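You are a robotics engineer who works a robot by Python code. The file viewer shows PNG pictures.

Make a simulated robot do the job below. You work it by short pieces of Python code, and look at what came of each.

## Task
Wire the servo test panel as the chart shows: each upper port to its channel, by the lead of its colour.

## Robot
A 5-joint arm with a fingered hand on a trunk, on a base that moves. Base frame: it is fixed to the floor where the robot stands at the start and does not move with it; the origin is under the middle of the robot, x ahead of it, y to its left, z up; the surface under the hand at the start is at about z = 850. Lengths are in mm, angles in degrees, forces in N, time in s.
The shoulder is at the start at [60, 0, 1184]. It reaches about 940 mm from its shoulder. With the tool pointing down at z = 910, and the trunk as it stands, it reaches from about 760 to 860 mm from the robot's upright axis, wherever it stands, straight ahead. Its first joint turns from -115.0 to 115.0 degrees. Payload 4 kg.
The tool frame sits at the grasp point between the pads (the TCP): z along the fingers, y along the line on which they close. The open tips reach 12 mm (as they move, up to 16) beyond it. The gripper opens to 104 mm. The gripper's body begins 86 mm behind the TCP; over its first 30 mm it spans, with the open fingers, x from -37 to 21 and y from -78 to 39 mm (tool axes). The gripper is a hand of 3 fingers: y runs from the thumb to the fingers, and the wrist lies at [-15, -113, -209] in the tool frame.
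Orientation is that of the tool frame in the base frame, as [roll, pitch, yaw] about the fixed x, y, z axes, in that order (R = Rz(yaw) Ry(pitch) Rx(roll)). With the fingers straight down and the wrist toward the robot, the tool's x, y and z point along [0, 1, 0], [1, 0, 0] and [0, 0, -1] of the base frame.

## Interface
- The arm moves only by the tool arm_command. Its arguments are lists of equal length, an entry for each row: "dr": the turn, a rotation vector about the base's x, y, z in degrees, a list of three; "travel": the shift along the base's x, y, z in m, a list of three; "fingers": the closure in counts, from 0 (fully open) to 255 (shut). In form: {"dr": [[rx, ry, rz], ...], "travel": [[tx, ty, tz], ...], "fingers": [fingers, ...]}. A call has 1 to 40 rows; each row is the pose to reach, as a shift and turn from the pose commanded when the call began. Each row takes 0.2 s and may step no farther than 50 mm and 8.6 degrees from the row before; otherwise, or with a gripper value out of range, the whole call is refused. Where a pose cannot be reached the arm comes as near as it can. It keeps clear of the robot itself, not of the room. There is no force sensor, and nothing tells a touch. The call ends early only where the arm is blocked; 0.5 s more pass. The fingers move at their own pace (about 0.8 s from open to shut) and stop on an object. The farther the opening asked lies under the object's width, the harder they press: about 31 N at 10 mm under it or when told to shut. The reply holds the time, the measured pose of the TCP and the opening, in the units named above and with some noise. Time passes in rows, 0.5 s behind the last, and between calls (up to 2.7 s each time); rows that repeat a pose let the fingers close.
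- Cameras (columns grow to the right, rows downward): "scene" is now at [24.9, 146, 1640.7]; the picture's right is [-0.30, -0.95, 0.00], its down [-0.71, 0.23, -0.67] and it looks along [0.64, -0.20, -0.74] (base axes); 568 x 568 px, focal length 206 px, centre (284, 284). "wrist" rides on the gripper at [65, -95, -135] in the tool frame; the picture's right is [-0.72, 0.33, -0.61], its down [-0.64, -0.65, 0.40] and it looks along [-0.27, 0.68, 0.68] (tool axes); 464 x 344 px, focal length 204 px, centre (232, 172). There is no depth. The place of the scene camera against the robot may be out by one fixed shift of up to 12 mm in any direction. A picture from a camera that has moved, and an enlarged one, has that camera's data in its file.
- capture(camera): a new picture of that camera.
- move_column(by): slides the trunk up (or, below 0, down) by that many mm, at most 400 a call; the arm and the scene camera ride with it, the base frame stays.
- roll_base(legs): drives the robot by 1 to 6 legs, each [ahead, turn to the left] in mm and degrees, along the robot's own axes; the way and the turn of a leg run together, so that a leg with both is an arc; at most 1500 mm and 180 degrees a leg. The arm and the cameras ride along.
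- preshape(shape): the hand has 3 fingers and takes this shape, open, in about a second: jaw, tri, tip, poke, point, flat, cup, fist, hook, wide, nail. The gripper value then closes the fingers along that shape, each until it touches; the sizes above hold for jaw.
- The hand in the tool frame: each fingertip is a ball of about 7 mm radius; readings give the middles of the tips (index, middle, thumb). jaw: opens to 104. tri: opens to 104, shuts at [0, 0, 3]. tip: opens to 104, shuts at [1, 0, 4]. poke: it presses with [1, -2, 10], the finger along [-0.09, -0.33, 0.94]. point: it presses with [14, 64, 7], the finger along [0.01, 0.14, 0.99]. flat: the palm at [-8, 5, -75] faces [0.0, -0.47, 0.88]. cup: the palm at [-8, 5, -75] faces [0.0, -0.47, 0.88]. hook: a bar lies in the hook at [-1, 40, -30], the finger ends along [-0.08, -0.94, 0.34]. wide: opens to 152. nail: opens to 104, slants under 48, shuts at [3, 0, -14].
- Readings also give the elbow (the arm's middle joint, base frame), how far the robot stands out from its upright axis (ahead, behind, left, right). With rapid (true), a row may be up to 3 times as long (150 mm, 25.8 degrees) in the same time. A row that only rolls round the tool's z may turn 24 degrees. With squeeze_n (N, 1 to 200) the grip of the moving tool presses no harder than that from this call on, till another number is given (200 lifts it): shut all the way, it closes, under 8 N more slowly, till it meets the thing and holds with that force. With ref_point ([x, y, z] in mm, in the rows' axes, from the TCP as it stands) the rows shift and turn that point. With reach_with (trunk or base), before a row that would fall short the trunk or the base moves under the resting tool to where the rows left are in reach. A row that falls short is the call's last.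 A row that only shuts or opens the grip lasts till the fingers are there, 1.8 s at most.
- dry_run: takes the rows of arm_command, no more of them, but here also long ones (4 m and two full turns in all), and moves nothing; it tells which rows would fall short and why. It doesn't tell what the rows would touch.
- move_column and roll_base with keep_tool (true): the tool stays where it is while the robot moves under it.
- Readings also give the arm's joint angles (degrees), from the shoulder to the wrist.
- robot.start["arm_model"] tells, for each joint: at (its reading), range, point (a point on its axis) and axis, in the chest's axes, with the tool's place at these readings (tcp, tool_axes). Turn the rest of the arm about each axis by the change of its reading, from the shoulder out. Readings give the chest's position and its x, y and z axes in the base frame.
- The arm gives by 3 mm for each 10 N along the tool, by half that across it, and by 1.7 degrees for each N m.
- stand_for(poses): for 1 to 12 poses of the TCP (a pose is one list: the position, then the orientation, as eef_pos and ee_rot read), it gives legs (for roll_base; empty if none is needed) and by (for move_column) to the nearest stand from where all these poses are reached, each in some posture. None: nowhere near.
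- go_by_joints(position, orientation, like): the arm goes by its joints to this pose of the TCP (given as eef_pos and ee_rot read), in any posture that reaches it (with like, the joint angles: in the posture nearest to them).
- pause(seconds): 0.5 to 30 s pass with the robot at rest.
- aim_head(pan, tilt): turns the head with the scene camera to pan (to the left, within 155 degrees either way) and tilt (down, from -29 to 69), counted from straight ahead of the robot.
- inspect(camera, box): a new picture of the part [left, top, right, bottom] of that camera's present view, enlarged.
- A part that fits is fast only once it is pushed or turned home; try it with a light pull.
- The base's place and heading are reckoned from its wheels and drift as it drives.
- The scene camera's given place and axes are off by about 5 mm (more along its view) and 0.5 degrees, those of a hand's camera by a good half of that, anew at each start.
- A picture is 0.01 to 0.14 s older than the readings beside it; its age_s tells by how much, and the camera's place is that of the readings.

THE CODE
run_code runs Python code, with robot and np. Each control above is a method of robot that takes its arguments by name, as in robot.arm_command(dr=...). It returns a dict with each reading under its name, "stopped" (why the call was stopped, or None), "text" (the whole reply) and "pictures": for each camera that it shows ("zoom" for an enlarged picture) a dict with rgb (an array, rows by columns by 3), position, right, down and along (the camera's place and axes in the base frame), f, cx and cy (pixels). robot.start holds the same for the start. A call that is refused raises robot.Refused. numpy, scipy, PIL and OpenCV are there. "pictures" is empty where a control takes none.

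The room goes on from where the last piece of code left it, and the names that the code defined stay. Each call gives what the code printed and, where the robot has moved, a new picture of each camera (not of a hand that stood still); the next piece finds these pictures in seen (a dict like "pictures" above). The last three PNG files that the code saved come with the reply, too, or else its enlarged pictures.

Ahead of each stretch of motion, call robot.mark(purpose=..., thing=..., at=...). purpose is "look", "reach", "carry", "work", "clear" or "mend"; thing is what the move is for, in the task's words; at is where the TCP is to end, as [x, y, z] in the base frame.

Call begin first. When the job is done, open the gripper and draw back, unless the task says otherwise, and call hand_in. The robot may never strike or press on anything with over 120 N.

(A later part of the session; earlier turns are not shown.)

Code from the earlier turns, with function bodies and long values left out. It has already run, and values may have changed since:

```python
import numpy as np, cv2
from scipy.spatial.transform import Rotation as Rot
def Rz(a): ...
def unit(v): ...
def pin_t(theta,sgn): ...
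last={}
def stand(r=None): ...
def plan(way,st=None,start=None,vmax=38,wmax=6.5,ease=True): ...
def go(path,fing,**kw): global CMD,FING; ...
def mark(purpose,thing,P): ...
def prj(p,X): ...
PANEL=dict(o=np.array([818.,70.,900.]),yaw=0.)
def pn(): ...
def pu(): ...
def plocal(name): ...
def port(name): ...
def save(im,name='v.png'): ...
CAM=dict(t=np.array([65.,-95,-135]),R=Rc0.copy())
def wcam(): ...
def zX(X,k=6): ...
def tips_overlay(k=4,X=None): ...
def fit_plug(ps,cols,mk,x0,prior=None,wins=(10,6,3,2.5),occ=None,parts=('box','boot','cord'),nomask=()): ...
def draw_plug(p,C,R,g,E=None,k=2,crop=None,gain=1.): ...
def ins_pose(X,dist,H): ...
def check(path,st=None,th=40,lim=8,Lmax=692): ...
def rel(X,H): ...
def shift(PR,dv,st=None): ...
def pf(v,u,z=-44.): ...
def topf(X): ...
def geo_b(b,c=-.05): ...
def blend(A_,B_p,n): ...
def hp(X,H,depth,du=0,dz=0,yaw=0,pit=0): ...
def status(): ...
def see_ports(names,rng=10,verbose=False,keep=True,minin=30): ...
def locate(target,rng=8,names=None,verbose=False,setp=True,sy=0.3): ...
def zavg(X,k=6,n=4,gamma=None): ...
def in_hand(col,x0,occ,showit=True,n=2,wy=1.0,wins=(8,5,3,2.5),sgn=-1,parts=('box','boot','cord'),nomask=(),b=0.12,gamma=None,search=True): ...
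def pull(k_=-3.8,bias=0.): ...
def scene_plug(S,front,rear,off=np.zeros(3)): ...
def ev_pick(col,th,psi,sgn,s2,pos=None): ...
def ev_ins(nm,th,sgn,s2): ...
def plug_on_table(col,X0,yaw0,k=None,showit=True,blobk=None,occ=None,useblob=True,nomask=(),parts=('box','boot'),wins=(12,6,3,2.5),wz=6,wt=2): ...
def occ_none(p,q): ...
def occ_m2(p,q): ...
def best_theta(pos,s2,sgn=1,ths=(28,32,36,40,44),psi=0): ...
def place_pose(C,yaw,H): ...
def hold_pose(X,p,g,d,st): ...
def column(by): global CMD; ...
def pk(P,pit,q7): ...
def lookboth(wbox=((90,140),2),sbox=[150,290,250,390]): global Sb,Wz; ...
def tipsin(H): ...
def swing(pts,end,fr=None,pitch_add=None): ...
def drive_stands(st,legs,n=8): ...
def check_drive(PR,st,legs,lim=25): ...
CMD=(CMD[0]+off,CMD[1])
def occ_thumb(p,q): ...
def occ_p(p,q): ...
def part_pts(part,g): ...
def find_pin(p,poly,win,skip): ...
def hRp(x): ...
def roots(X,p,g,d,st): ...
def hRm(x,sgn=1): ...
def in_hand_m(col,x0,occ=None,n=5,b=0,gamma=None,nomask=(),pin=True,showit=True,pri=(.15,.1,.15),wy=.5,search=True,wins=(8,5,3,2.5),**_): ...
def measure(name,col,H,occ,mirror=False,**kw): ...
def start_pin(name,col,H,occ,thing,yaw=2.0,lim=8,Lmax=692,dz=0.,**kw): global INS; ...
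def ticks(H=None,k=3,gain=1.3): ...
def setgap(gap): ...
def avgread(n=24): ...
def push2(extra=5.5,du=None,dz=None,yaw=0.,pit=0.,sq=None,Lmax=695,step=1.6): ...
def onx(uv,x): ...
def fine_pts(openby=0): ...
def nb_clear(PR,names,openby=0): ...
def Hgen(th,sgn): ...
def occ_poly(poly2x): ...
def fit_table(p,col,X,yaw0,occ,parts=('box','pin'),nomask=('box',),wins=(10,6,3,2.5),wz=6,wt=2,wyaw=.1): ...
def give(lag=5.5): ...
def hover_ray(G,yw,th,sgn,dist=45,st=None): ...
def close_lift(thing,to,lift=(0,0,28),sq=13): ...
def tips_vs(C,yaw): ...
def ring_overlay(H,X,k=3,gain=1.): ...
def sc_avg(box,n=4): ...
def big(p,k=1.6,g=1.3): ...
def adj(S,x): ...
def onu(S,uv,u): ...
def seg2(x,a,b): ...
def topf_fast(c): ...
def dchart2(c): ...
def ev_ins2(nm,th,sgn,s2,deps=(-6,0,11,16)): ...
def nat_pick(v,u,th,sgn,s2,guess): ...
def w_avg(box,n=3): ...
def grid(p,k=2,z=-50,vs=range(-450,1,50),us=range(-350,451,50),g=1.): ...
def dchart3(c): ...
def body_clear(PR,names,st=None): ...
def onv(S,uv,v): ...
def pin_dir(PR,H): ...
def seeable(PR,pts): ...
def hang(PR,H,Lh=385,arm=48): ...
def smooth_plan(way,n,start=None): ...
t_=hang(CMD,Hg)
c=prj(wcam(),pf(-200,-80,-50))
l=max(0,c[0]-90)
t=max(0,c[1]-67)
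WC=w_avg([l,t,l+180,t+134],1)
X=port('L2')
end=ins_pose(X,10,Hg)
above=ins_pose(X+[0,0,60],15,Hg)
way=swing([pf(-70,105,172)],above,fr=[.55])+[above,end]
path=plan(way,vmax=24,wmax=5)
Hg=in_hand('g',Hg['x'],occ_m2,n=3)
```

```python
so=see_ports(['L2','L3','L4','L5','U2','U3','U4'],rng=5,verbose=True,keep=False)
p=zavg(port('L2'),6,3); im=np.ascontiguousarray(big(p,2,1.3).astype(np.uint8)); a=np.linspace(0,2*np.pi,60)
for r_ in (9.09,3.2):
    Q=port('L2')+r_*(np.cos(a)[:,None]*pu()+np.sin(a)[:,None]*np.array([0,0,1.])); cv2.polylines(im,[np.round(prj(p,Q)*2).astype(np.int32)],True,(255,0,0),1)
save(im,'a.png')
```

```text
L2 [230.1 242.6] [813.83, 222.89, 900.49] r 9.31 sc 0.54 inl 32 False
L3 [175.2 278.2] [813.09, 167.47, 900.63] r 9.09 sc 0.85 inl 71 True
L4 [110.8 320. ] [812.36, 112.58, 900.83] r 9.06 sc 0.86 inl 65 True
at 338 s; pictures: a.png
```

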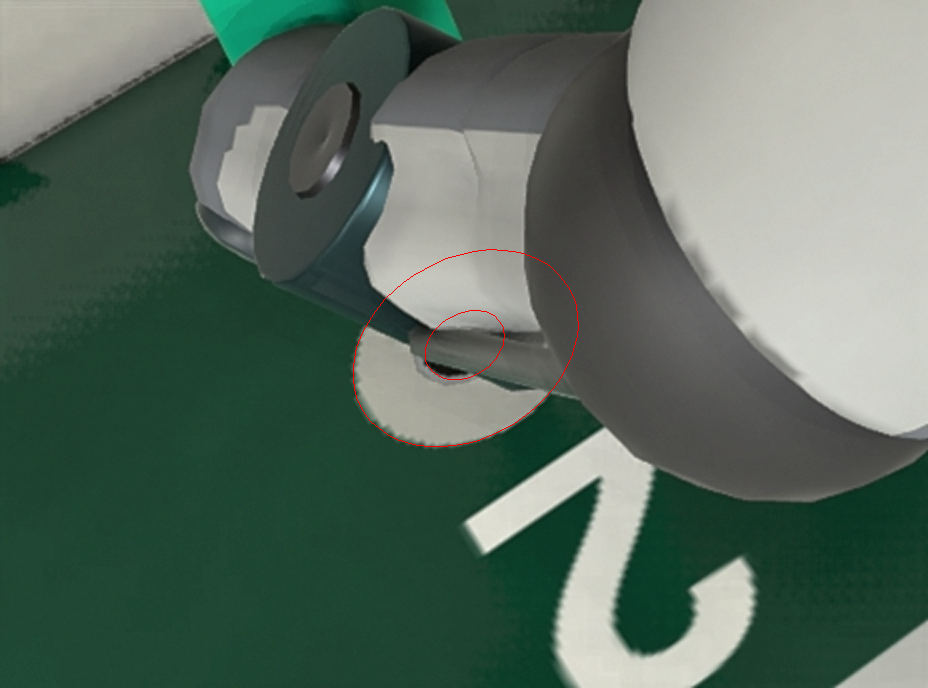

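```python
start_pin('L2','g',Hg,occ_m2,"green plug into channel 2",yaw=.8,lim=5,n=3)
```

```text
rows 2 joint margin 45.0 Lmax 512 end q [  47.2   54.    97.9    7.7 -108.7] {'chart': (28, 'fore'), 'panel': (6, 'thumb'), 'servos': (29, 'flange')}
t 340.1 stopped None stand [ 189.3  186.1   50.4 1252.2] tcp [791.3 226.8 905.4] q [  47.2   52.8  100.4    6.7 -108.8] open 7.6
  off cmd [-5.2  0.1  0.8] [-0.1  0.4  0.1]
locate L2 L3L4U2 [816.0, 222.92, 898.84, 0.0, -0.06, -1.08] moved [2.18, 0.47, -1.65] sd [0.26, 0.05, 0.17] res 0.2
hand [3.83, -0.92, 5.09, 29.67, 0.21, -3.35] 145 142 0.17 tip [-16.15, -0.84, 16.48] ym -1.2
tip rel socket [2.68, 0.18, 0.35] dir err [3.9, -3.0]
  lag [ 2.2  0.5 -1.7] tips [1.3, 9.5, 4.2] [0.9, -12.4, 2.4]
at 340 s; pictures: scene, wrist, hand.png
```

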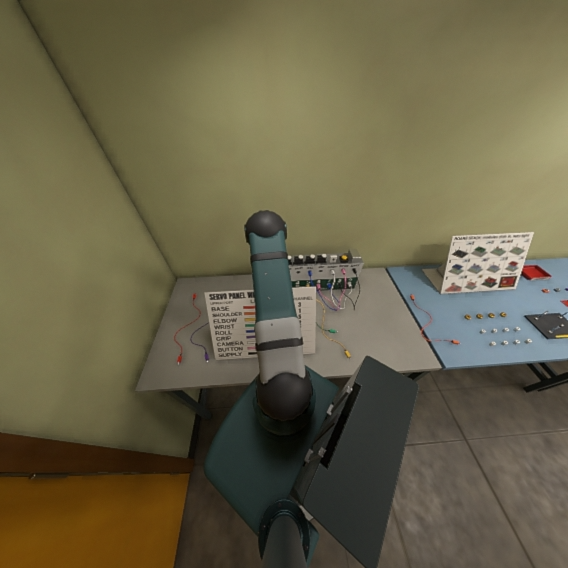

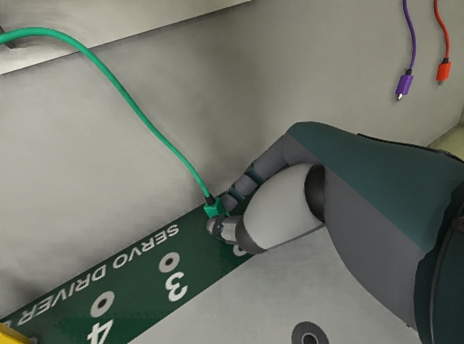

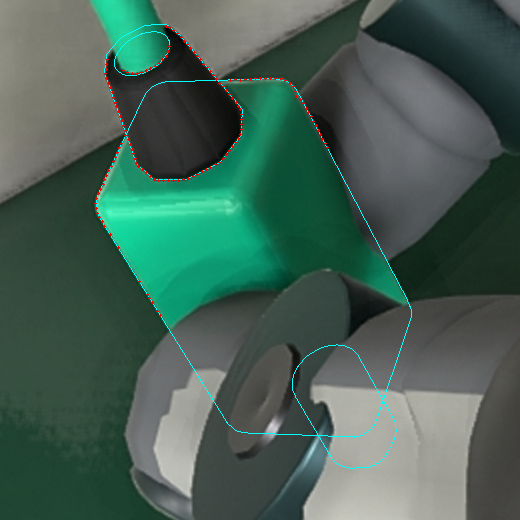

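```python
def push3(extra=7.,yaw=.8,pit=0.,sq=16,step=2.4,Lmax=695,gw=.6):
    X,H,r_,lag=INS['X'],INS['H'],INS['r'],INS['lag']
    l0=np.clip(lag[1:]+np.clip(r_[1:],-1.2,1.2)*.4,-3.5,3.5); g_=give(max(0,5-lag[0]))*gw
    d0=r_[0]+min(lag[0],2.2); d1=10+extra
    a=hp(X,H,d0,du=l0[0],dz=l0[1],yaw=yaw*.3,pit=pit); n=int(np.ceil(np.degrees(Rot.from_matrix(a[1]@CMD[1].T).magnitude())/4.5))
    ts=np.linspace(0,1,max(2,int(np.ceil((d1-d0)/step))+1))[1:]
    path=blend(CMD,a,max(1,n))+[hp(X,H,d0+(d1-d0)*t,du=l0[0]+g_[0]*t,dz=l0[1]+g_[1]*t,yaw=yaw,pit=pit) for t in ts]
    check(path[:-2],lim=INS['lim'],Lmax=Lmax); mark("work",INS['thing'],path[-1][0]); go(path,255,squeeze_n=sq); return status()
push3(extra=6.5)
```

```text
rows 5 joint margin 45.4 Lmax 503 end q [  47.1   53.8  100.     2.7 -105.2] {'chart': (26, 'fore'), 'panel': (10, 'thumb'), 'servos': (34, 'palm')}
t 342.0 stopped None stand [ 189.4  186.6   50.4 1252. ] tcp [801.7 227.  904.1] q [  47.2   53.6  100.2    3.2 -104.8] open 7.9
  off cmd [-6.5 -0.1  1.3] [ 0.1  0.3 -0.3]
locate L2 L3L4U2 [814.07, 222.3, 899.58, 0.2, 0.15, 0.75] moved [0.25, -0.14, -0.92] sd [0.28, 0.05, 0.14] res 0.8
hand [6.73, -0.03, 3.65, 28.47, -4.42, 0.44] 164 153 0.24 tip [-13.43, -1.8, 14.58] ym -0.8
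tip rel socket [12.95, -0.24, -0.22] dir err [-2.0, 3.9]
  lag [ 0.2 -0.1 -0.9] tips [0.9, 9.0, 4.3] [4.0, -11.2, 2.0]
at 343 s; pictures: scene, wrist, hand.png
```

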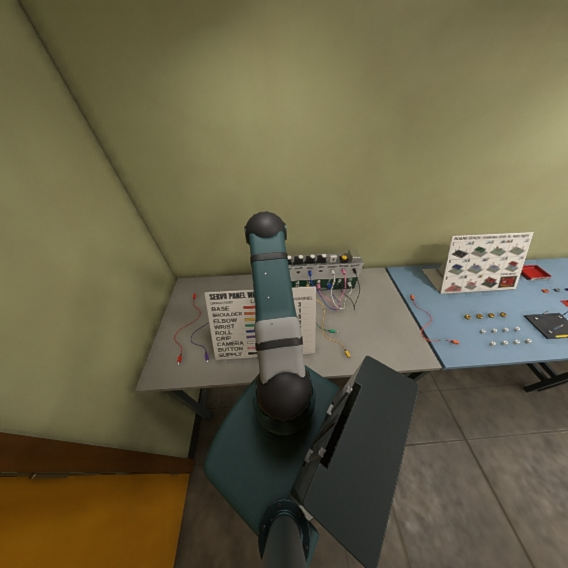

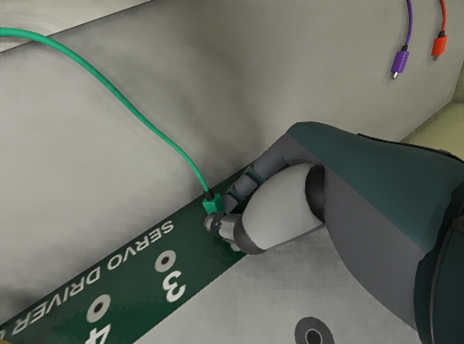

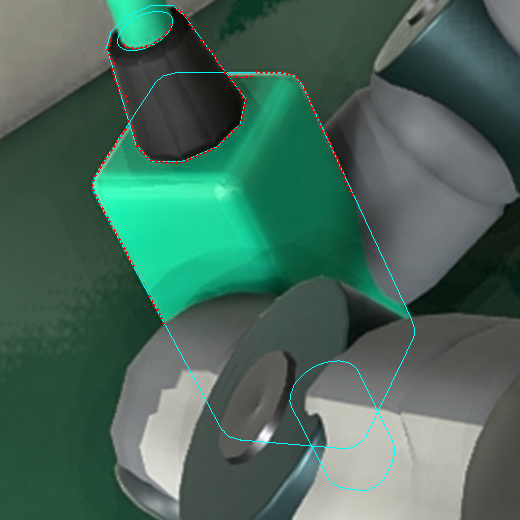

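```python
def locate2(name,guess,rng=5,verbose=False,names=None):
    o_=PANEL['o'].copy(); y_=PANEL['yaw']; PANEL['o']=o_+Rz(y_)@np.array(guess,float)
    try: X=locate(name,rng=rng,setp=False,verbose=verbose,names=names,sy=.15)
    finally: PANEL['o']=o_; PANEL['yaw']=y_
    return X
X1=locate2('L2',(4,0,-1),verbose=True); r_=rel(X1,INS['H']); print(Rz(-PANEL['yaw'])@(X1-INS['X']))
X1=locate2('L2',(4,0,-1),verbose=True,names=['L3','L4']); r_=rel(X1,INS['H'])
save(np.concatenate([zX(port(n)+pn()*4,4)['rgb'] for n in ('L4','U2')],1),'a.png')
```

```text
L2 [222.6 221. ] [817.81, 221.32, 905.45] r 8.72 sc 0.37 inl 11 False
L3 [165.8 260.8] [817.09, 167.11, 899.15] r 9.08 sc 0.85 inl 72 True
L4 [ 98.9 307.7] [816.35, 112.25, 899.42] r 9.04 sc 0.87 inl 68 True
U2 [314.7 339.9] [817.83, 222.32, 998.88] r 9.08 sc 0.65 inl 45 True
locate L2 L3L4U2 [817.92, 222.05, 898.85, -0.16, 0.02, -0.69] moved [0.1, -0.34, -0.64] sd [0.2, 0.04, 0.13] res 0.1
tip rel socket [9.1, -0.04, 0.51] dir err [-2.0, 3.9]
[ 4.1 -0.3 -1.6]
L3 [165.8 260.8] [817.09, 167.12, 899.15] r 9.08 sc 0.85 inl 72 True
L4 [ 98.9 307.7] [816.35, 112.25, 899.42] r 9.04 sc 0.87 inl 68 True
locate L2 L3L4 [817.95, 222.06, 898.81, -0.19, 0.0, -0.71] moved [0.12, -0.33, -0.69] sd [0.36, 0.11, 0.38] res 0.1
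tip rel socket [9.08, -0.05, 0.55] dir err [-2.0, 3.9]
at 343 s; pictures: a.png
```

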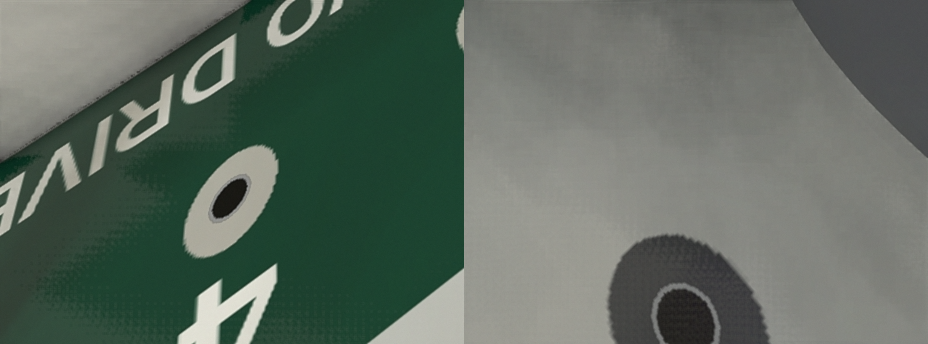

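```python
def measure(name,col,H,occ,mirror=False,**kw):
    g=(CMD[0]+CMD[1]@H['tip']-port(name))@pn(); guess=(float(np.clip((g-10)*.7 if g>11 else (1.5 if 3<g<7.5 and INS.get('phase')=='start' else -1),-2,5)),0,-.5)
    X=locate2(name,guess,rng=7); H2=in_hand_m(col,H['x'],occ,**kw) if mirror else in_hand(col,H['x'],occ,**kw); r_=rel(X,H2); return X,H2,r_
X1=locate2('L2',(4,0,-1)); INS.update(X1=X1,r=rel(X1,INS['H']),lag=Rz(-PANEL['yaw'])@(X1-INS['X']))
push2(extra=5.0,du=-.2,dz=-1.3,yaw=-.5,pit=1.2,step=1.0) if False else None
H=INS['H']; X=INS['X']; tgt=hp(X,H,15.0,du=-.3,dz=-1.3,yaw=-.5,pit=1.2)
path=blend(CMD,tgt,3); print(tgt[0]-CMD[0]); mark("work",INS['thing'],tgt[0]); go(path,255); status()
```

```text
locate L2 L3L4U2 [817.95, 222.04, 898.82, -0.18, 0.01, -0.71] moved [0.13, -0.35, -0.68] sd [0.2, 0.04, 0.13] res 0.2
tip rel socket [9.07, -0.03, 0.54] dir err [-2.0, 3.9]
[ 1.9 -0.4  0.7]
t 343.6 stopped None stand [ 188.5  187.7   50.4 1252.3] tcp [803.2 227.8 905.3] q [  47.2   54.1   97.5    8.4 -106.6] open 7.4
  off cmd [-6.8  1.1  1.8] [ 0.   0.6 -0.3]
locate L2 L3L4U2 [818.82, 221.87, 898.15, -0.2, -0.08, -0.84] moved [1.49, -0.53, -1.84] sd [0.21, 0.05, 0.16] res 0.2
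hand [7.38, 0.47, 3.8, 28.88, -4.84, 1.58] 166 160 0.22 tip [-12.69, -1.47, 14.86] ym -0.8
tip rel socket [9.47, 0.04, 0.38] dir err [-1.1, 1.2]
  lag [ 5.  -0.5 -2.3] tips [0.9, 9.0, 4.3] [4.0, -11.2, 2.0]
at 344 s; pictures: scene, wrist, hand.png
```

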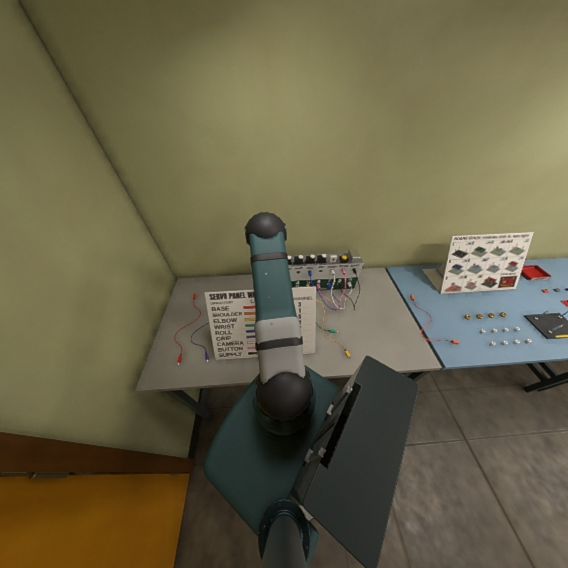

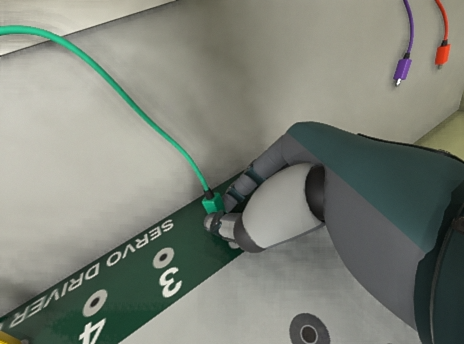

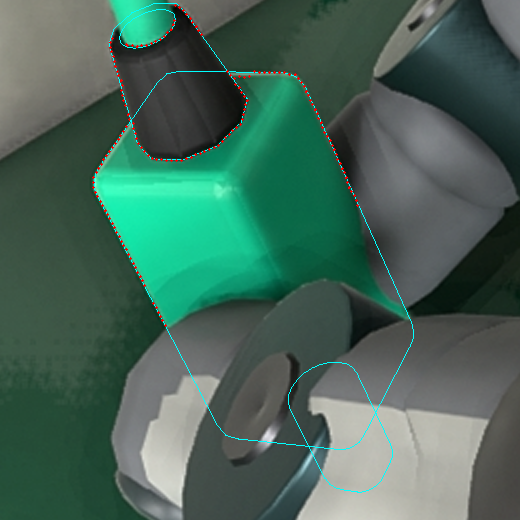

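```python
ok=pull(k_=-3.6)
```

```text
t 344.6 stopped None stand [ 189.3  185.5   50.4 1251.5] tcp [802.1 227.2 907.6] q [  47.1   53.4   98.9    7.  -106.6] open 7.5
  off cmd [ 0.7 -0.1  2.4] [ 0.  -0.  -0.2]
locate L2 L3L4U2 [812.13, 222.68, 897.96, -0.2, 0.01, -0.66] moved [-0.7, 0.22, -2.04] sd [0.22, 0.05, 0.17] res 0.1
hand [5.48, -0.6, 10.01, 17.99, -41.52, 9.04] 17 14 0.2 tip [-10.9, -15.85, 15.33] ym -0.6
tip rel socket [7.05, -12.09, 10.66] dir err [-21.8, 29.2]
  lag [-1.7  0.2 -2.5] tips [7.9, 9.0, 4.3] [1.9, -10.8, 2.3]
SLIPPED?
at 345 s; pictures: scene, wrist, hand.png
```

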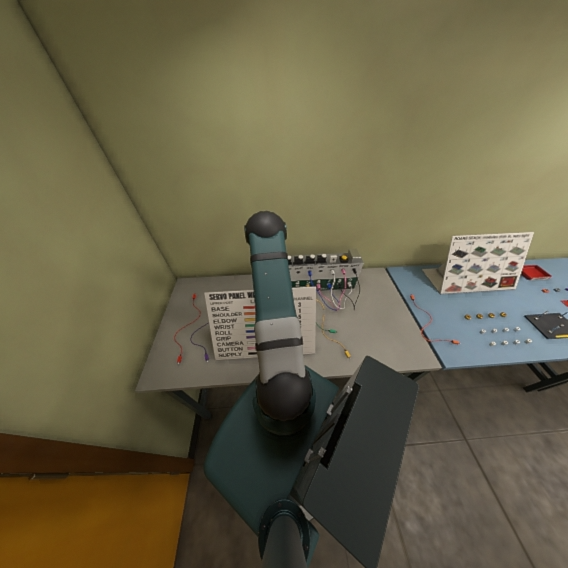

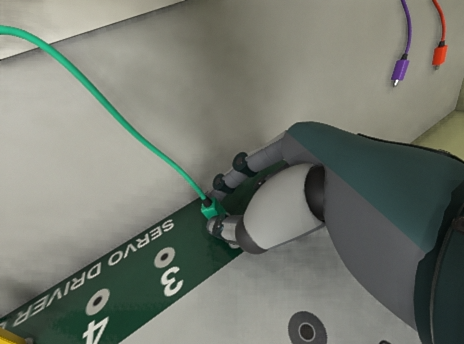

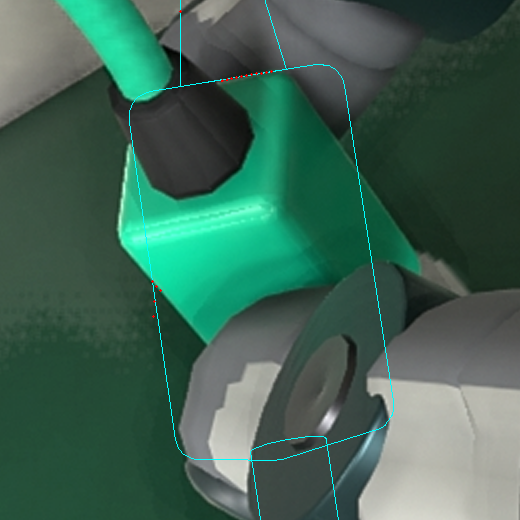

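```python
best=None
for roll_ in (-25,-12):
  for sk in (4,10):
    try:
        H_=in_hand('g',np.array([4.8,-1.2,4.8,30,sk,roll_]),occ_m2,n=1,wy=.1,showit=False); 
    except Exception as e: print(e); continue
H_=in_hand('g',H_['x'],occ_m2,n=3,wy=.1); rel(INS['X1'],H_)
```

```text
hand [6.75, -2.66, 4.49, 31.19, 8.59, -15.85] 134 127 0.25 tip [-12.71, 0.78, 16.27] ym -0.6
hand [6.78, -2.63, 4.51, 31.47, 8.74, -15.61] 117 107 0.28 tip [-12.61, 0.86, 16.38] ym -0.6
hand [6.77, -2.67, 4.47, 31.34, 8.64, -15.72] 128 118 0.3 tip [-12.65, 0.78, 16.3] ym -0.6
hand [6.8, -2.67, 4.46, 31.5, 8.72, -15.66] 119 108 0.29 tip [-12.59, 0.82, 16.34] ym -0.6
hand [6.77, -2.59, 4.55, 31.57, 8.81, -15.54] 127 111 0.28 tip [-12.59, 0.93, 16.45] ym -0.6
tip rel socket [8.12, 0.67, -0.37] dir err [7.5, -9.6]
at 345 s; pictures: hand.png
```

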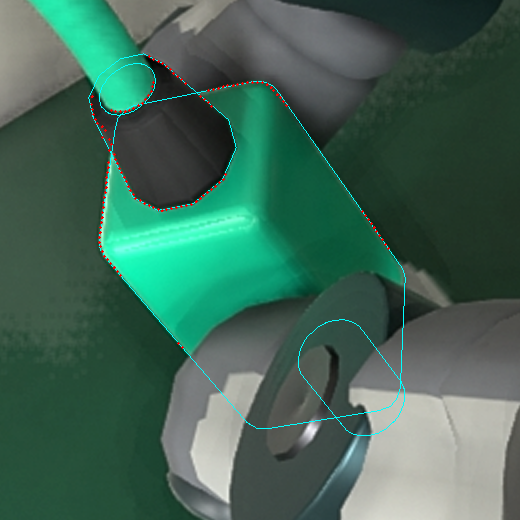

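```python
a=shift(CMD,pn()*.8+np.array([0,0,-1.]))
mark("mend","green plug in channel 2",a[0]); go([a,a],198); print(last['fingertips'])
X1=locate2('L2',(-1,0,-2),rng=6)
H_=in_hand('g',np.array([6.5,-1,4.3,30,2,-15]),occ_m2,n=3,wy=.02); rel(X1,H_); tipsin(H_)
save(tips_overlay(4),'tips.png')
```

```text
t 345.9 stopped None stand [ 188.9  185.6   50.4 1251.5] tcp [800.  227.3 906.1] q [  47.1   53.5   98.8    7.  -106.6] open 25.0
  off cmd [-2.1  0.   1.9] [-0.   0.1 -0.1]
[[3.6, 20.2, 3.9], [-9.5, -4.0, -49.9], [1.0, -21.1, 3.5]]
locate L2 L3L4U2 [813.47, 222.38, 899.09, -0.07, -0.05, -0.8] moved [0.64, -0.08, 0.6] sd [0.21, 0.05, 0.16] res 0.2
hand [6.43, -1.89, 3.5, 29.37, 0.34, -16.24] 178 171 0.21 tip [-13.62, -1.75, 14.78] ym -0.2
tip rel socket [7.81, 0.18, 0.71] dir err [2.5, -2.6]
tips in plug frame [array([ 2.8, 20.9,  7.2]), array([  4.6, -19.2,  -2.8])]
at 346 s; pictures: scene, wrist, hand.png, tips.png
```

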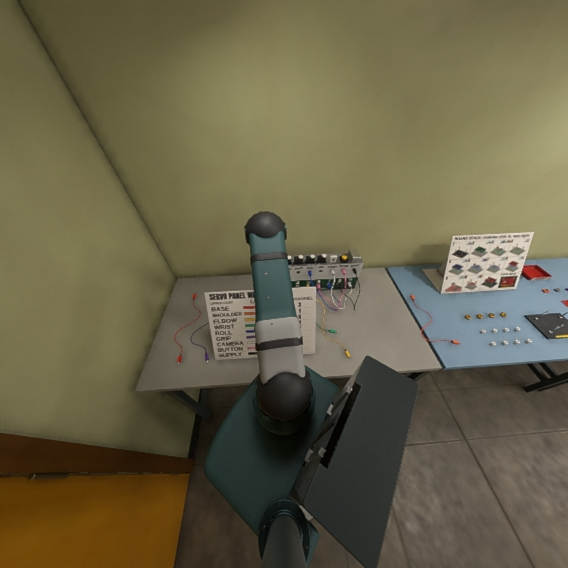

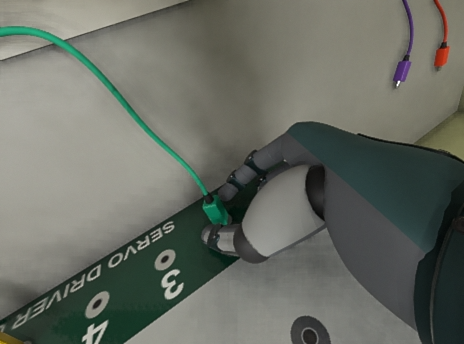

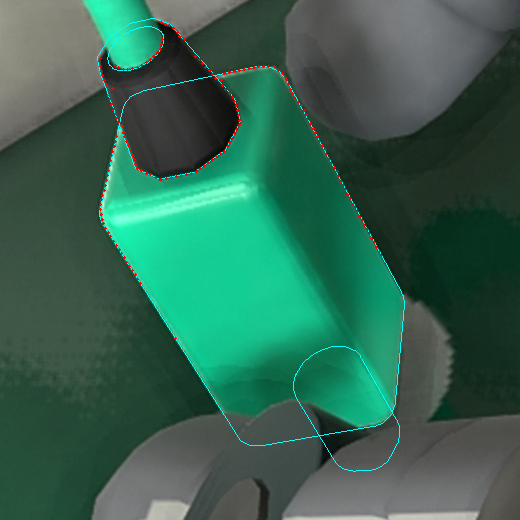

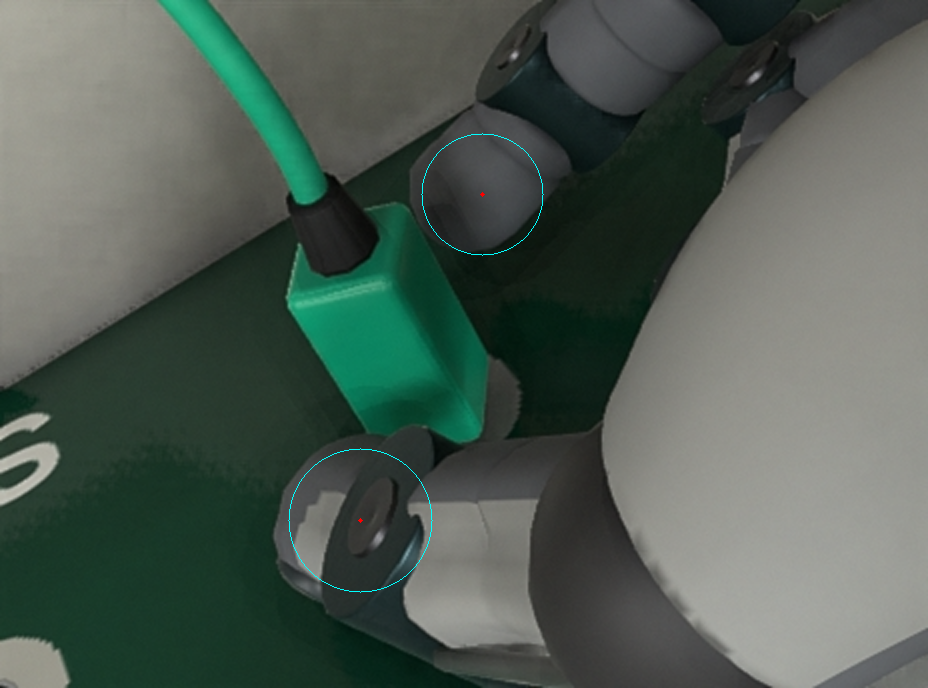

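```python
Cw_=CMD[0]+CMD[1]@(H_['C']+unit(H_['C']-CAM['t'])*.6)-pn()*.5
Ht2=dict(d=pin_t(30,-1),tip=np.array([0,-.9,3.6])+3.2*pin_t(30,-1))
tgt=hold_pose(Cw_,pn(),Ht2['tip'],Ht2['d'],stand()); print(tgt[0]-CMD[0])
path=blend(CMD,tgt,2); check(path); mark("mend","green plug in channel 2",tgt[0]); go(path,198)
print(last['fingertips'])
H_=in_hand('g',np.r_[Ht2['tip'],29,0,-16],occ_m2,n=2,wy=.02); tipsin(H_)
save(tips_overlay(4),'tips.png')
```

```text
[-9.  -2.8 -2. ]
rows 2 joint margin 44.7 Lmax 502 end q [  47.3   52.9  102.3    1.2 -104.9] {'chart': (22, 'fore'), 'panel': (15, 'thumb'), 'servos': (38, 'palm')}
t 346.7 stopped None stand [ 188.9  185.5   50.4 1251.5] tcp [791.7 225.4 904.3] q [  47.4   52.7  102.6    1.5 -105. ] open 21.8
  off cmd [-1.6  0.9  2.1] [-0.1  0.2 -0. ]
[[0.2, 19.7, 5.2], [-9.2, -4.0, -48.2], [-0.5, -19.8, 3.8]]
hand [-2.1, -0.73, 4.45, 29.92, 2.93, -17.71] 133 129 0.23 tip [-22.01, 0.44, 15.91] ym 0.2
tips in plug frame [array([-0.6, 20.1,  4.5]), array([ -2.7, -18. ,  -6. ])]
at 347 s; pictures: scene, wrist, hand.png, tips.png
```

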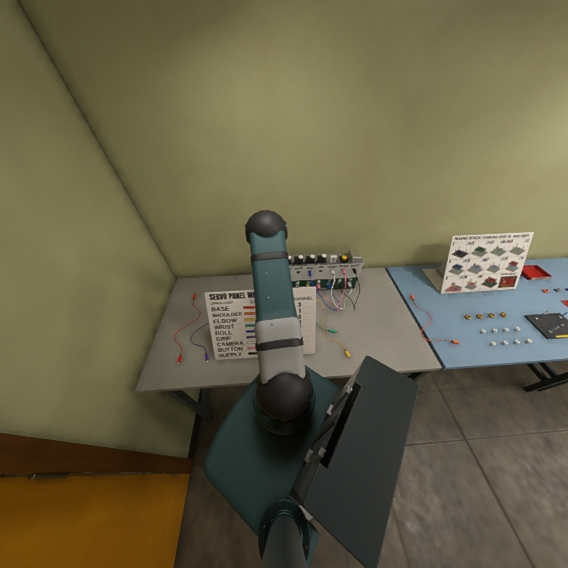

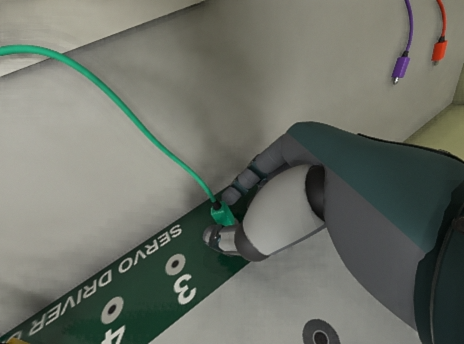

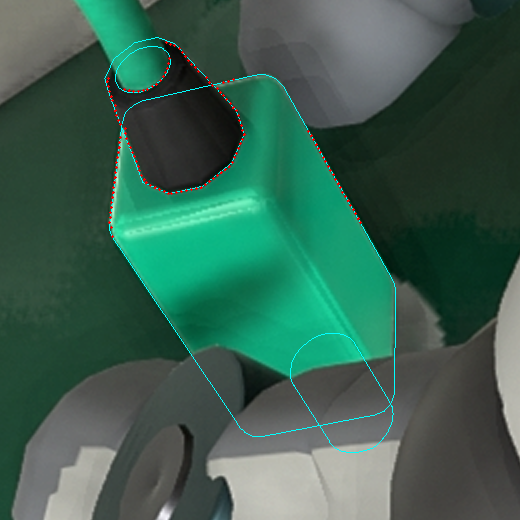

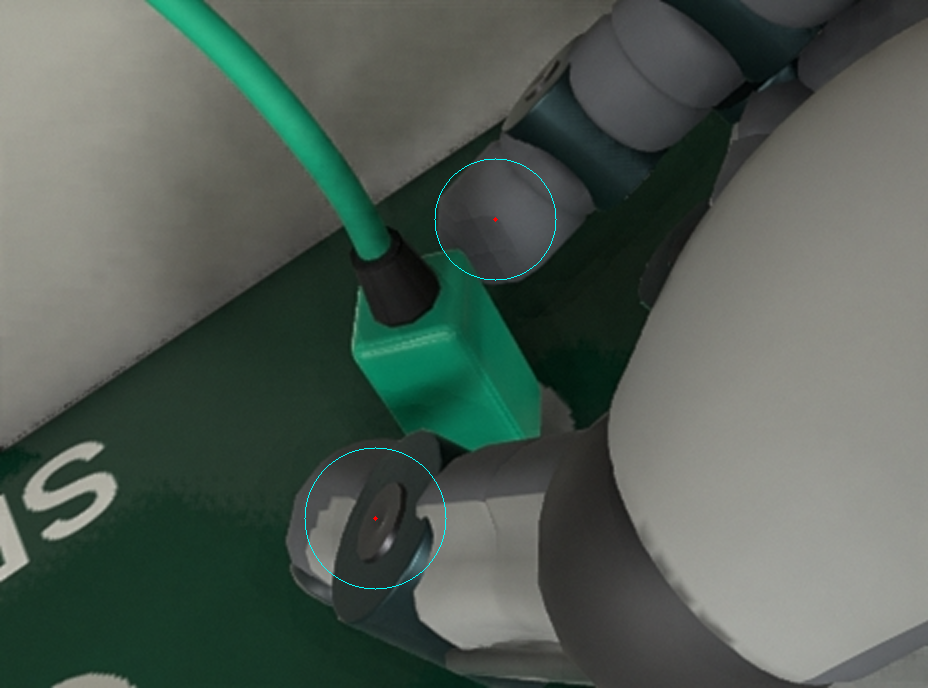

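```python
go([CMD],255,squeeze_n=14); print(last['fingertips'])
X1=locate2('L2',(-.5,0,-1),rng=6)
Hg=in_hand('g',np.r_[H_['x'][:5],-10],occ_m2,n=3,wy=.3); r_=rel(X1,Hg); tipsin(Hg)
```

```text
t 348.1 stopped None stand [ 189.4  185.6   50.4 1251.5] tcp [793.3 224.8 903.2] q [  47.4   52.7  102.5    1.4 -105. ] open 6.9
  off cmd [0.1 0.2 1. ] [-0.   0.1 -0. ]
[[4.6, 9.0, 3.3], [-9.3, -4.0, -52.9], [-0.5, -12.4, 2.7]]
locate L2 L3L4U2 [811.37, 222.85, 898.7, 0.01, -0.04, -0.85] moved [-1.96, 0.4, -0.79] sd [0.2, 0.04, 0.12] res 0.2
hand [-1.31, -1.07, 3.84, 30.42, 4.03, -17.12] 106 99 0.29 tip [-21.09, 0.55, 15.45] ym -1.4
tip rel socket [7.84, 0.07, 0.97] dir err [2.9, -2.9]
tips in plug frame [array([-4.6, 10.7,  0.7]), array([ -2.1, -10.9,  -2.8])]
at 348 s; pictures: scene, wrist, hand.png
```

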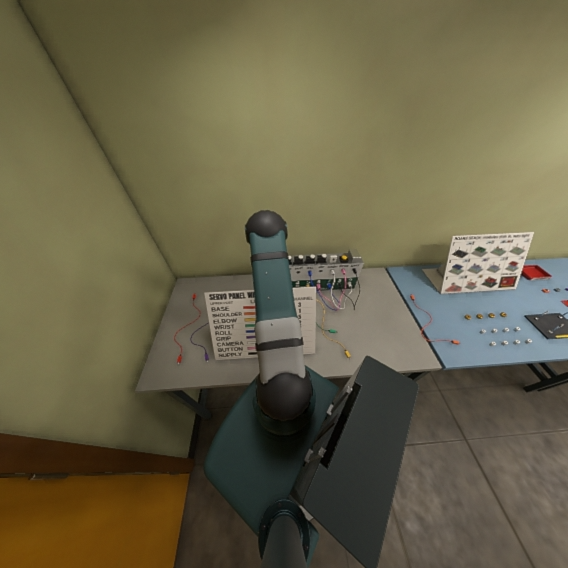

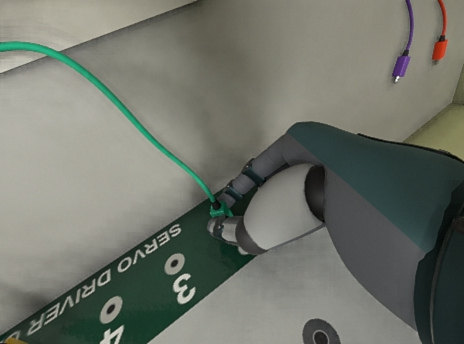

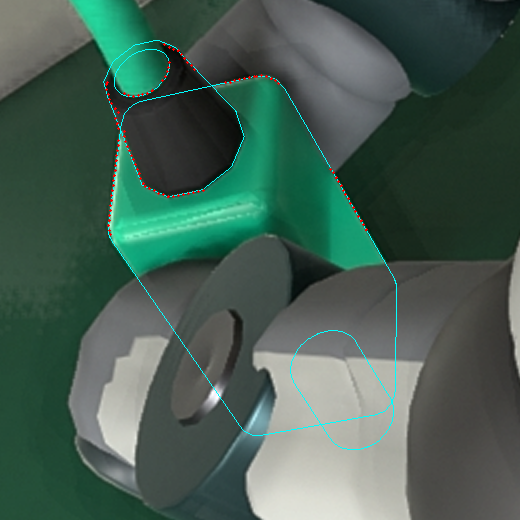

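```python
sft=unit(Hg['C']-CAM['t'])*.9; Hg['C']=Hg['C']+sft; Hg['tip']=Hg['tip']+sft
X=X1+pn()*1.0; INS.update(X=X.copy(),H=Hg,X1=X1); PANEL['o']=X-Rz(PANEL['yaw'])@plocal('L2')
tgt=hp(X,Hg,15.5,du=-.6,dz=-.7,yaw=.5,pit=-.5); print(tgt[0]-CMD[0])
path=blend(CMD,tgt,4); check(path,lim=4); mark("work",INS['thing'],tgt[0]); go(path,255); status(); tipsin(INS['H'])
```

```text
[ 8.   0.2 -2.1]
rows 4 joint margin 44.7 Lmax 495 end q [  47.4   53.7  102.    -1.7 -102.4] {'chart': (22, 'fore'), 'panel': (10, 'finger'), 'servos': (37, 'palm'), 'table': (38, 'finger')}
t 349.2 stopped None stand [ 188.5  187.5   50.4 1252.4] tcp [795.3 223.6 901.9] q [  47.5   53.2  102.8   -1.5 -102.4] open 6.1
  off cmd [-5.9 -1.1  1.8] [-0.1  0.6 -0. ]
locate L2 L3L4U2 [817.01, 223.06, 898.58, 0.06, -0.03, -0.88] moved [0.79, 0.28, 0.38] sd [0.19, 0.04, 0.09] res 0.1
hand [0.48, -0.86, 3.53, 24.91, 4.35, -14.1] 121 109 0.17 tip [-20.32, 0.88, 13.19] ym -1.4
tip rel socket [8.4, 0.35, 0.99] dir err [4.1, 3.6]
  lag [ 4.6  0.3 -0.1] tips [4.9, 8.8, 4.4] [2.3, -12.3, 3.4]
tips in plug frame [array([-2.9, 10.3, -0.2]), array([ -2.6, -10.8,  -3.4])]
at 349 s; pictures: scene, wrist, hand.png
```

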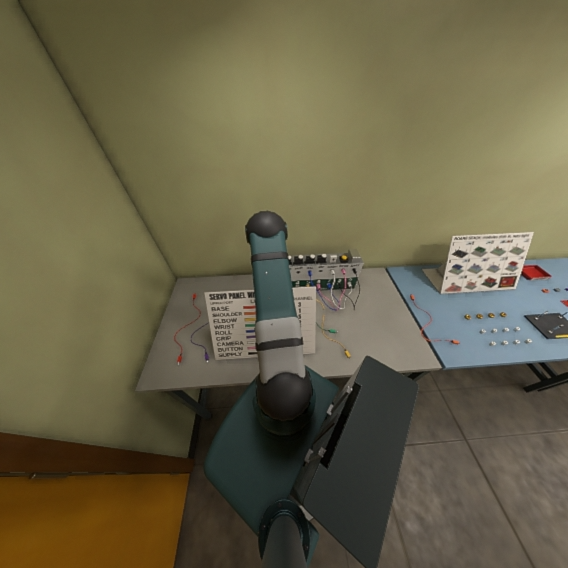

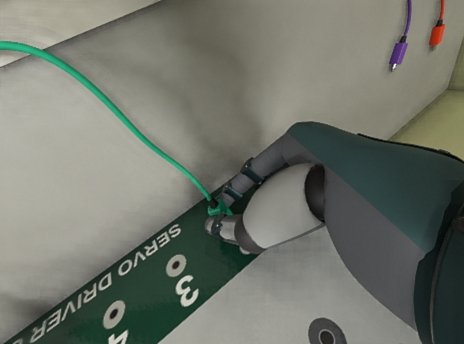

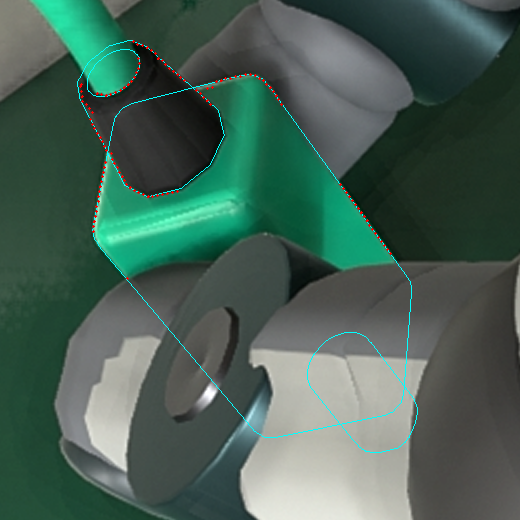

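```python
def gapfit(name,col,X1,H,occ,nomask=(),n=3,b=.05,showit=True,parts=('box','boot','cord')):
    p=zavg(CMD[0]+CMD[1]@H['C'],6,n); Rp=Rz(PANEL['yaw']); g=geo_b(b,0)
    e=Rot.from_matrix(Rp.T@CMD[1]@H['R']).as_euler('ZYX',degrees=True); g0=13-(-(CMD[0]+CMD[1]@H['C']-X1)@pn())
    def mk(x,i):
        R=Rp@Rot.from_euler('ZYX',x[3:6],degrees=True).as_matrix(); return X1+Rp@np.array([0,x[1],x[2]])+R[:,0]*(x[0]-13),R,g
    x,inf=fit_plug([p],col,mk,[g0+.4,0,0,*e],prior=lambda x:[x[1]*10,x[2]*10],nomask=nomask,occ=occ,wins=(6,4,3,2.5),parts=parts)
    print('gapfit',name,'gap %.2f'%-x[0],'lat',x[1:3].round(2).tolist(),'yaw %.1f pitch(up) %.1f'%(x[3],-x[4]),inf['n'],inf['inl'],inf['med'])
    if showit: save(draw_plug(p,*mk(x,0),inf['E'][0],k=2,crop=260,gain=1.3),'hand.png')
    return -x[0],x[3],-x[4]
for b in (0,.06,.12): gapfit('L2','g',INS['X1'],INS['H'],occ_m2,b=b)
```

```text
gapfit L2 gap 1.53 lat [-0.07, 0.01] yaw 4.5 pitch(up) 3.2 117 101 0.23
gapfit L2 gap 1.34 lat [-0.12, 0.0] yaw 4.4 pitch(up) 3.5 117 101 0.22
gapfit L2 gap 1.15 lat [-0.17, -0.01] yaw 4.3 pitch(up) 3.7 117 99 0.27
at 349 s; pictures: hand.png
```

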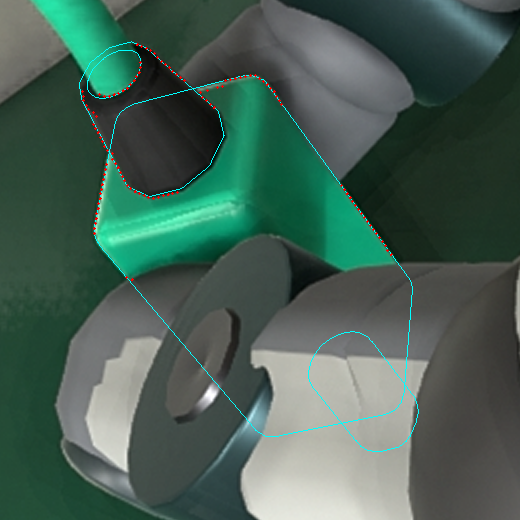

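```python
tgt=shift(CMD,pn()*1.0+pu()*1.9+np.array([0,0,1.4]))
mark("work",INS['thing'],tgt[0]); go(blend(CMD,tgt,2),255)
X1=locate2('L2',(4.5,1,.5),rng=6); H=in_hand('g',INS['H']['x'],occ_m2,n=2,showit=False); tipsin(H)
INS.update(X1=X1,H=H,r=rel(X1,H),lag=Rz(-PANEL['yaw'])@(X1-INS['X'])); print(INS['lag'],last['fingertips']); gapfit('L2','g',X1,H,occ_m2,b=.08)
```

```text
t 349.8 stopped None stand [ 188.6  187.5   50.4 1252.3] tcp [796.2 226.5 902.1] q [  47.3   53.1  102.8   -1.7 -102.2] open 6.0
  off cmd [-6.1 -0.1  0.6] [ 0.3  0.2 -0.2]
locate L2 L3L4U2 [817.28, 223.33, 899.32, -0.14, 0.01, -0.72] moved [0.4, -0.44, 0.12] sd [0.19, 0.04, 0.09] res 0.1
hand [1.13, -0.88, 4.05, 28.48, 2.66, -10.94] 116 107 0.24 tip [-19.06, 0.18, 15.0] ym -1.4
tips in plug frame [array([-2.7, 10. , -0.2]), array([ -1.9, -10.9,  -2.8])]
tip rel socket [8.94, 0.15, 0.35] dir err [0.8, 1.9]
[4.9 0.6 0.6] [[4.9, 8.8, 4.4], [-8.7, -2.2, -58.5], [2.7, -12.2, 4.0]]
gapfit L2 gap 1.08 lat [0.05, 0.01] yaw 0.8 pitch(up) 1.9 115 101 0.25
at 350 s; pictures: scene, wrist, hand.png
```

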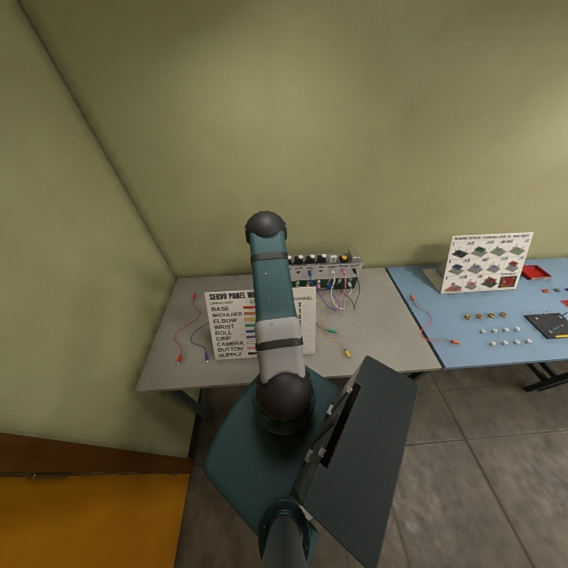

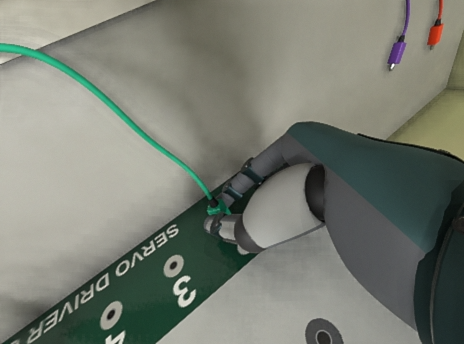

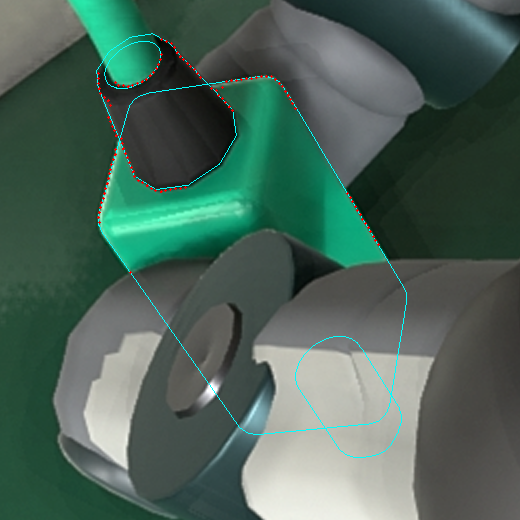

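```python
tgt=shift(CMD,pn()*2.2+np.array([0,0,.2]))
mark("work",INS['thing'],tgt[0]); go(blend(CMD,tgt,2),255)
X1=locate2('L2',(6,1,.5),rng=6); H=in_hand('g',INS['H']['x'],occ_m2,n=2,showit=False); tipsin(H)
INS.update(X1=X1,H=H,r=rel(X1,H),lag=Rz(-PANEL['yaw'])@(X1-INS['X'])); print(INS['lag'],last['fingertips']); gapfit('L2','g',X1,H,occ_m2,b=.08); gapfit('L2','g',X1,H,occ_m2,b=.04,nomask=('box','boot','cord'))
```

```text
t 350.5 stopped None stand [ 188.6  187.6   50.4 1252.4] tcp [798.1 225.1 901.3] q [  47.3   53.3  102.5   -1.3 -102.2] open 6.7
  off cmd [-6.3 -1.5 -0.4] [ 0.2  0.3 -0.1]
locate L2 L3L4U2 [818.55, 223.21, 899.52, -0.17, -0.01, -0.78] moved [0.17, -0.55, 0.32] sd [0.19, 0.04, 0.09] res 0.1
hand [1.54, -0.52, 4.11, 28.08, 1.66, -9.74] 118 107 0.26 tip [-18.74, 0.15, 14.94] ym -1.1
tips in plug frame [array([-2.6,  9.6, -0.2]), array([ -3.2, -10.9,  -2.3])]
tip rel socket [9.56, 0.17, 0.28] dir err [0.2, 2.8]
[6.2 0.5 0.8] [[4.9, 8.8, 4.4], [-8.7, -2.2, -58.5], [4.3, -11.7, 3.1]]
gapfit L2 gap 0.69 lat [0.09, 0.03] yaw 0.2 pitch(up) 2.8 122 110 0.29
gapfit L2 gap 0.85 lat [0.13, 0.05] yaw 0.3 pitch(up) 2.6 134 126 0.34
at 350 s; pictures: scene, wrist, hand.png
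```

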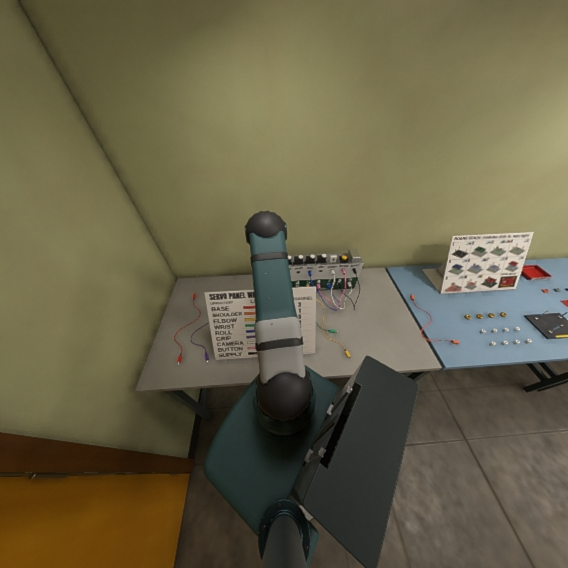

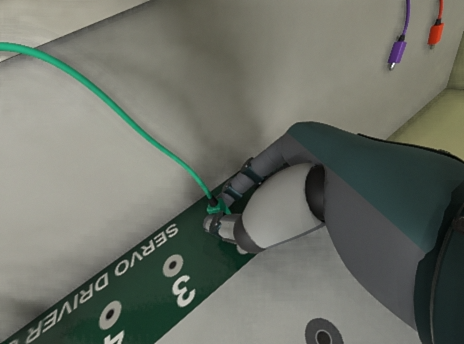

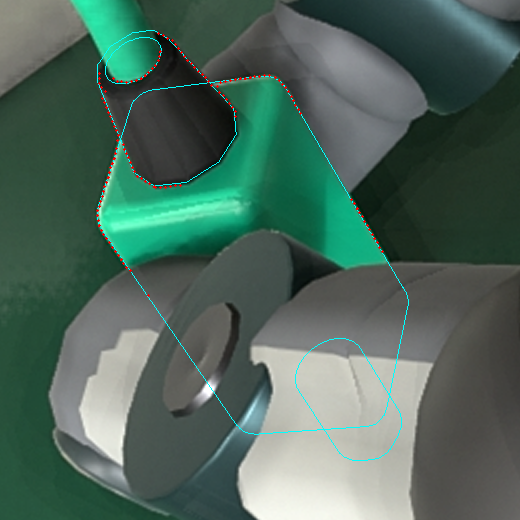

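```python
ok=pull(k_=-3.4); gapfit('L2','g',INS['X1'],INS['H'],occ_m2,b=.08)
```

```text
t 351.2 stopped None stand [ 189.6  186.3   50.4 1252.6] tcp [794.2 226.9 901.9] q [  47.2   52.8  103.7   -2.7 -102.3] open 6.6
  off cmd [-0.7  0.8  1.2] [ 0.1 -0.1 -0.1]
locate L2 L3L4U2 [811.01, 222.56, 898.57, -0.11, -0.01, -0.77] moved [-0.36, -0.29, 0.37] sd [0.19, 0.04, 0.09] res 0.1
hand [-0.42, -0.99, 4.46, 29.93, 1.85, -10.29] 101 96 0.25 tip [-20.35, -0.25, 15.93] ym -0.8
tip rel socket [9.38, -0.09, 0.5] dir err [-0.8, 1.2]
  lag [-1.4 -0.3 -0.1] tips [4.9, 8.8, 4.4] [2.5, -11.0, 2.7]
HOLDS
gapfit L2 gap 0.49 lat [0.07, 0.03] yaw -0.7 pitch(up) 1.2 106 93 0.39
at 351 s; pictures: scene, wrist, hand.png
```

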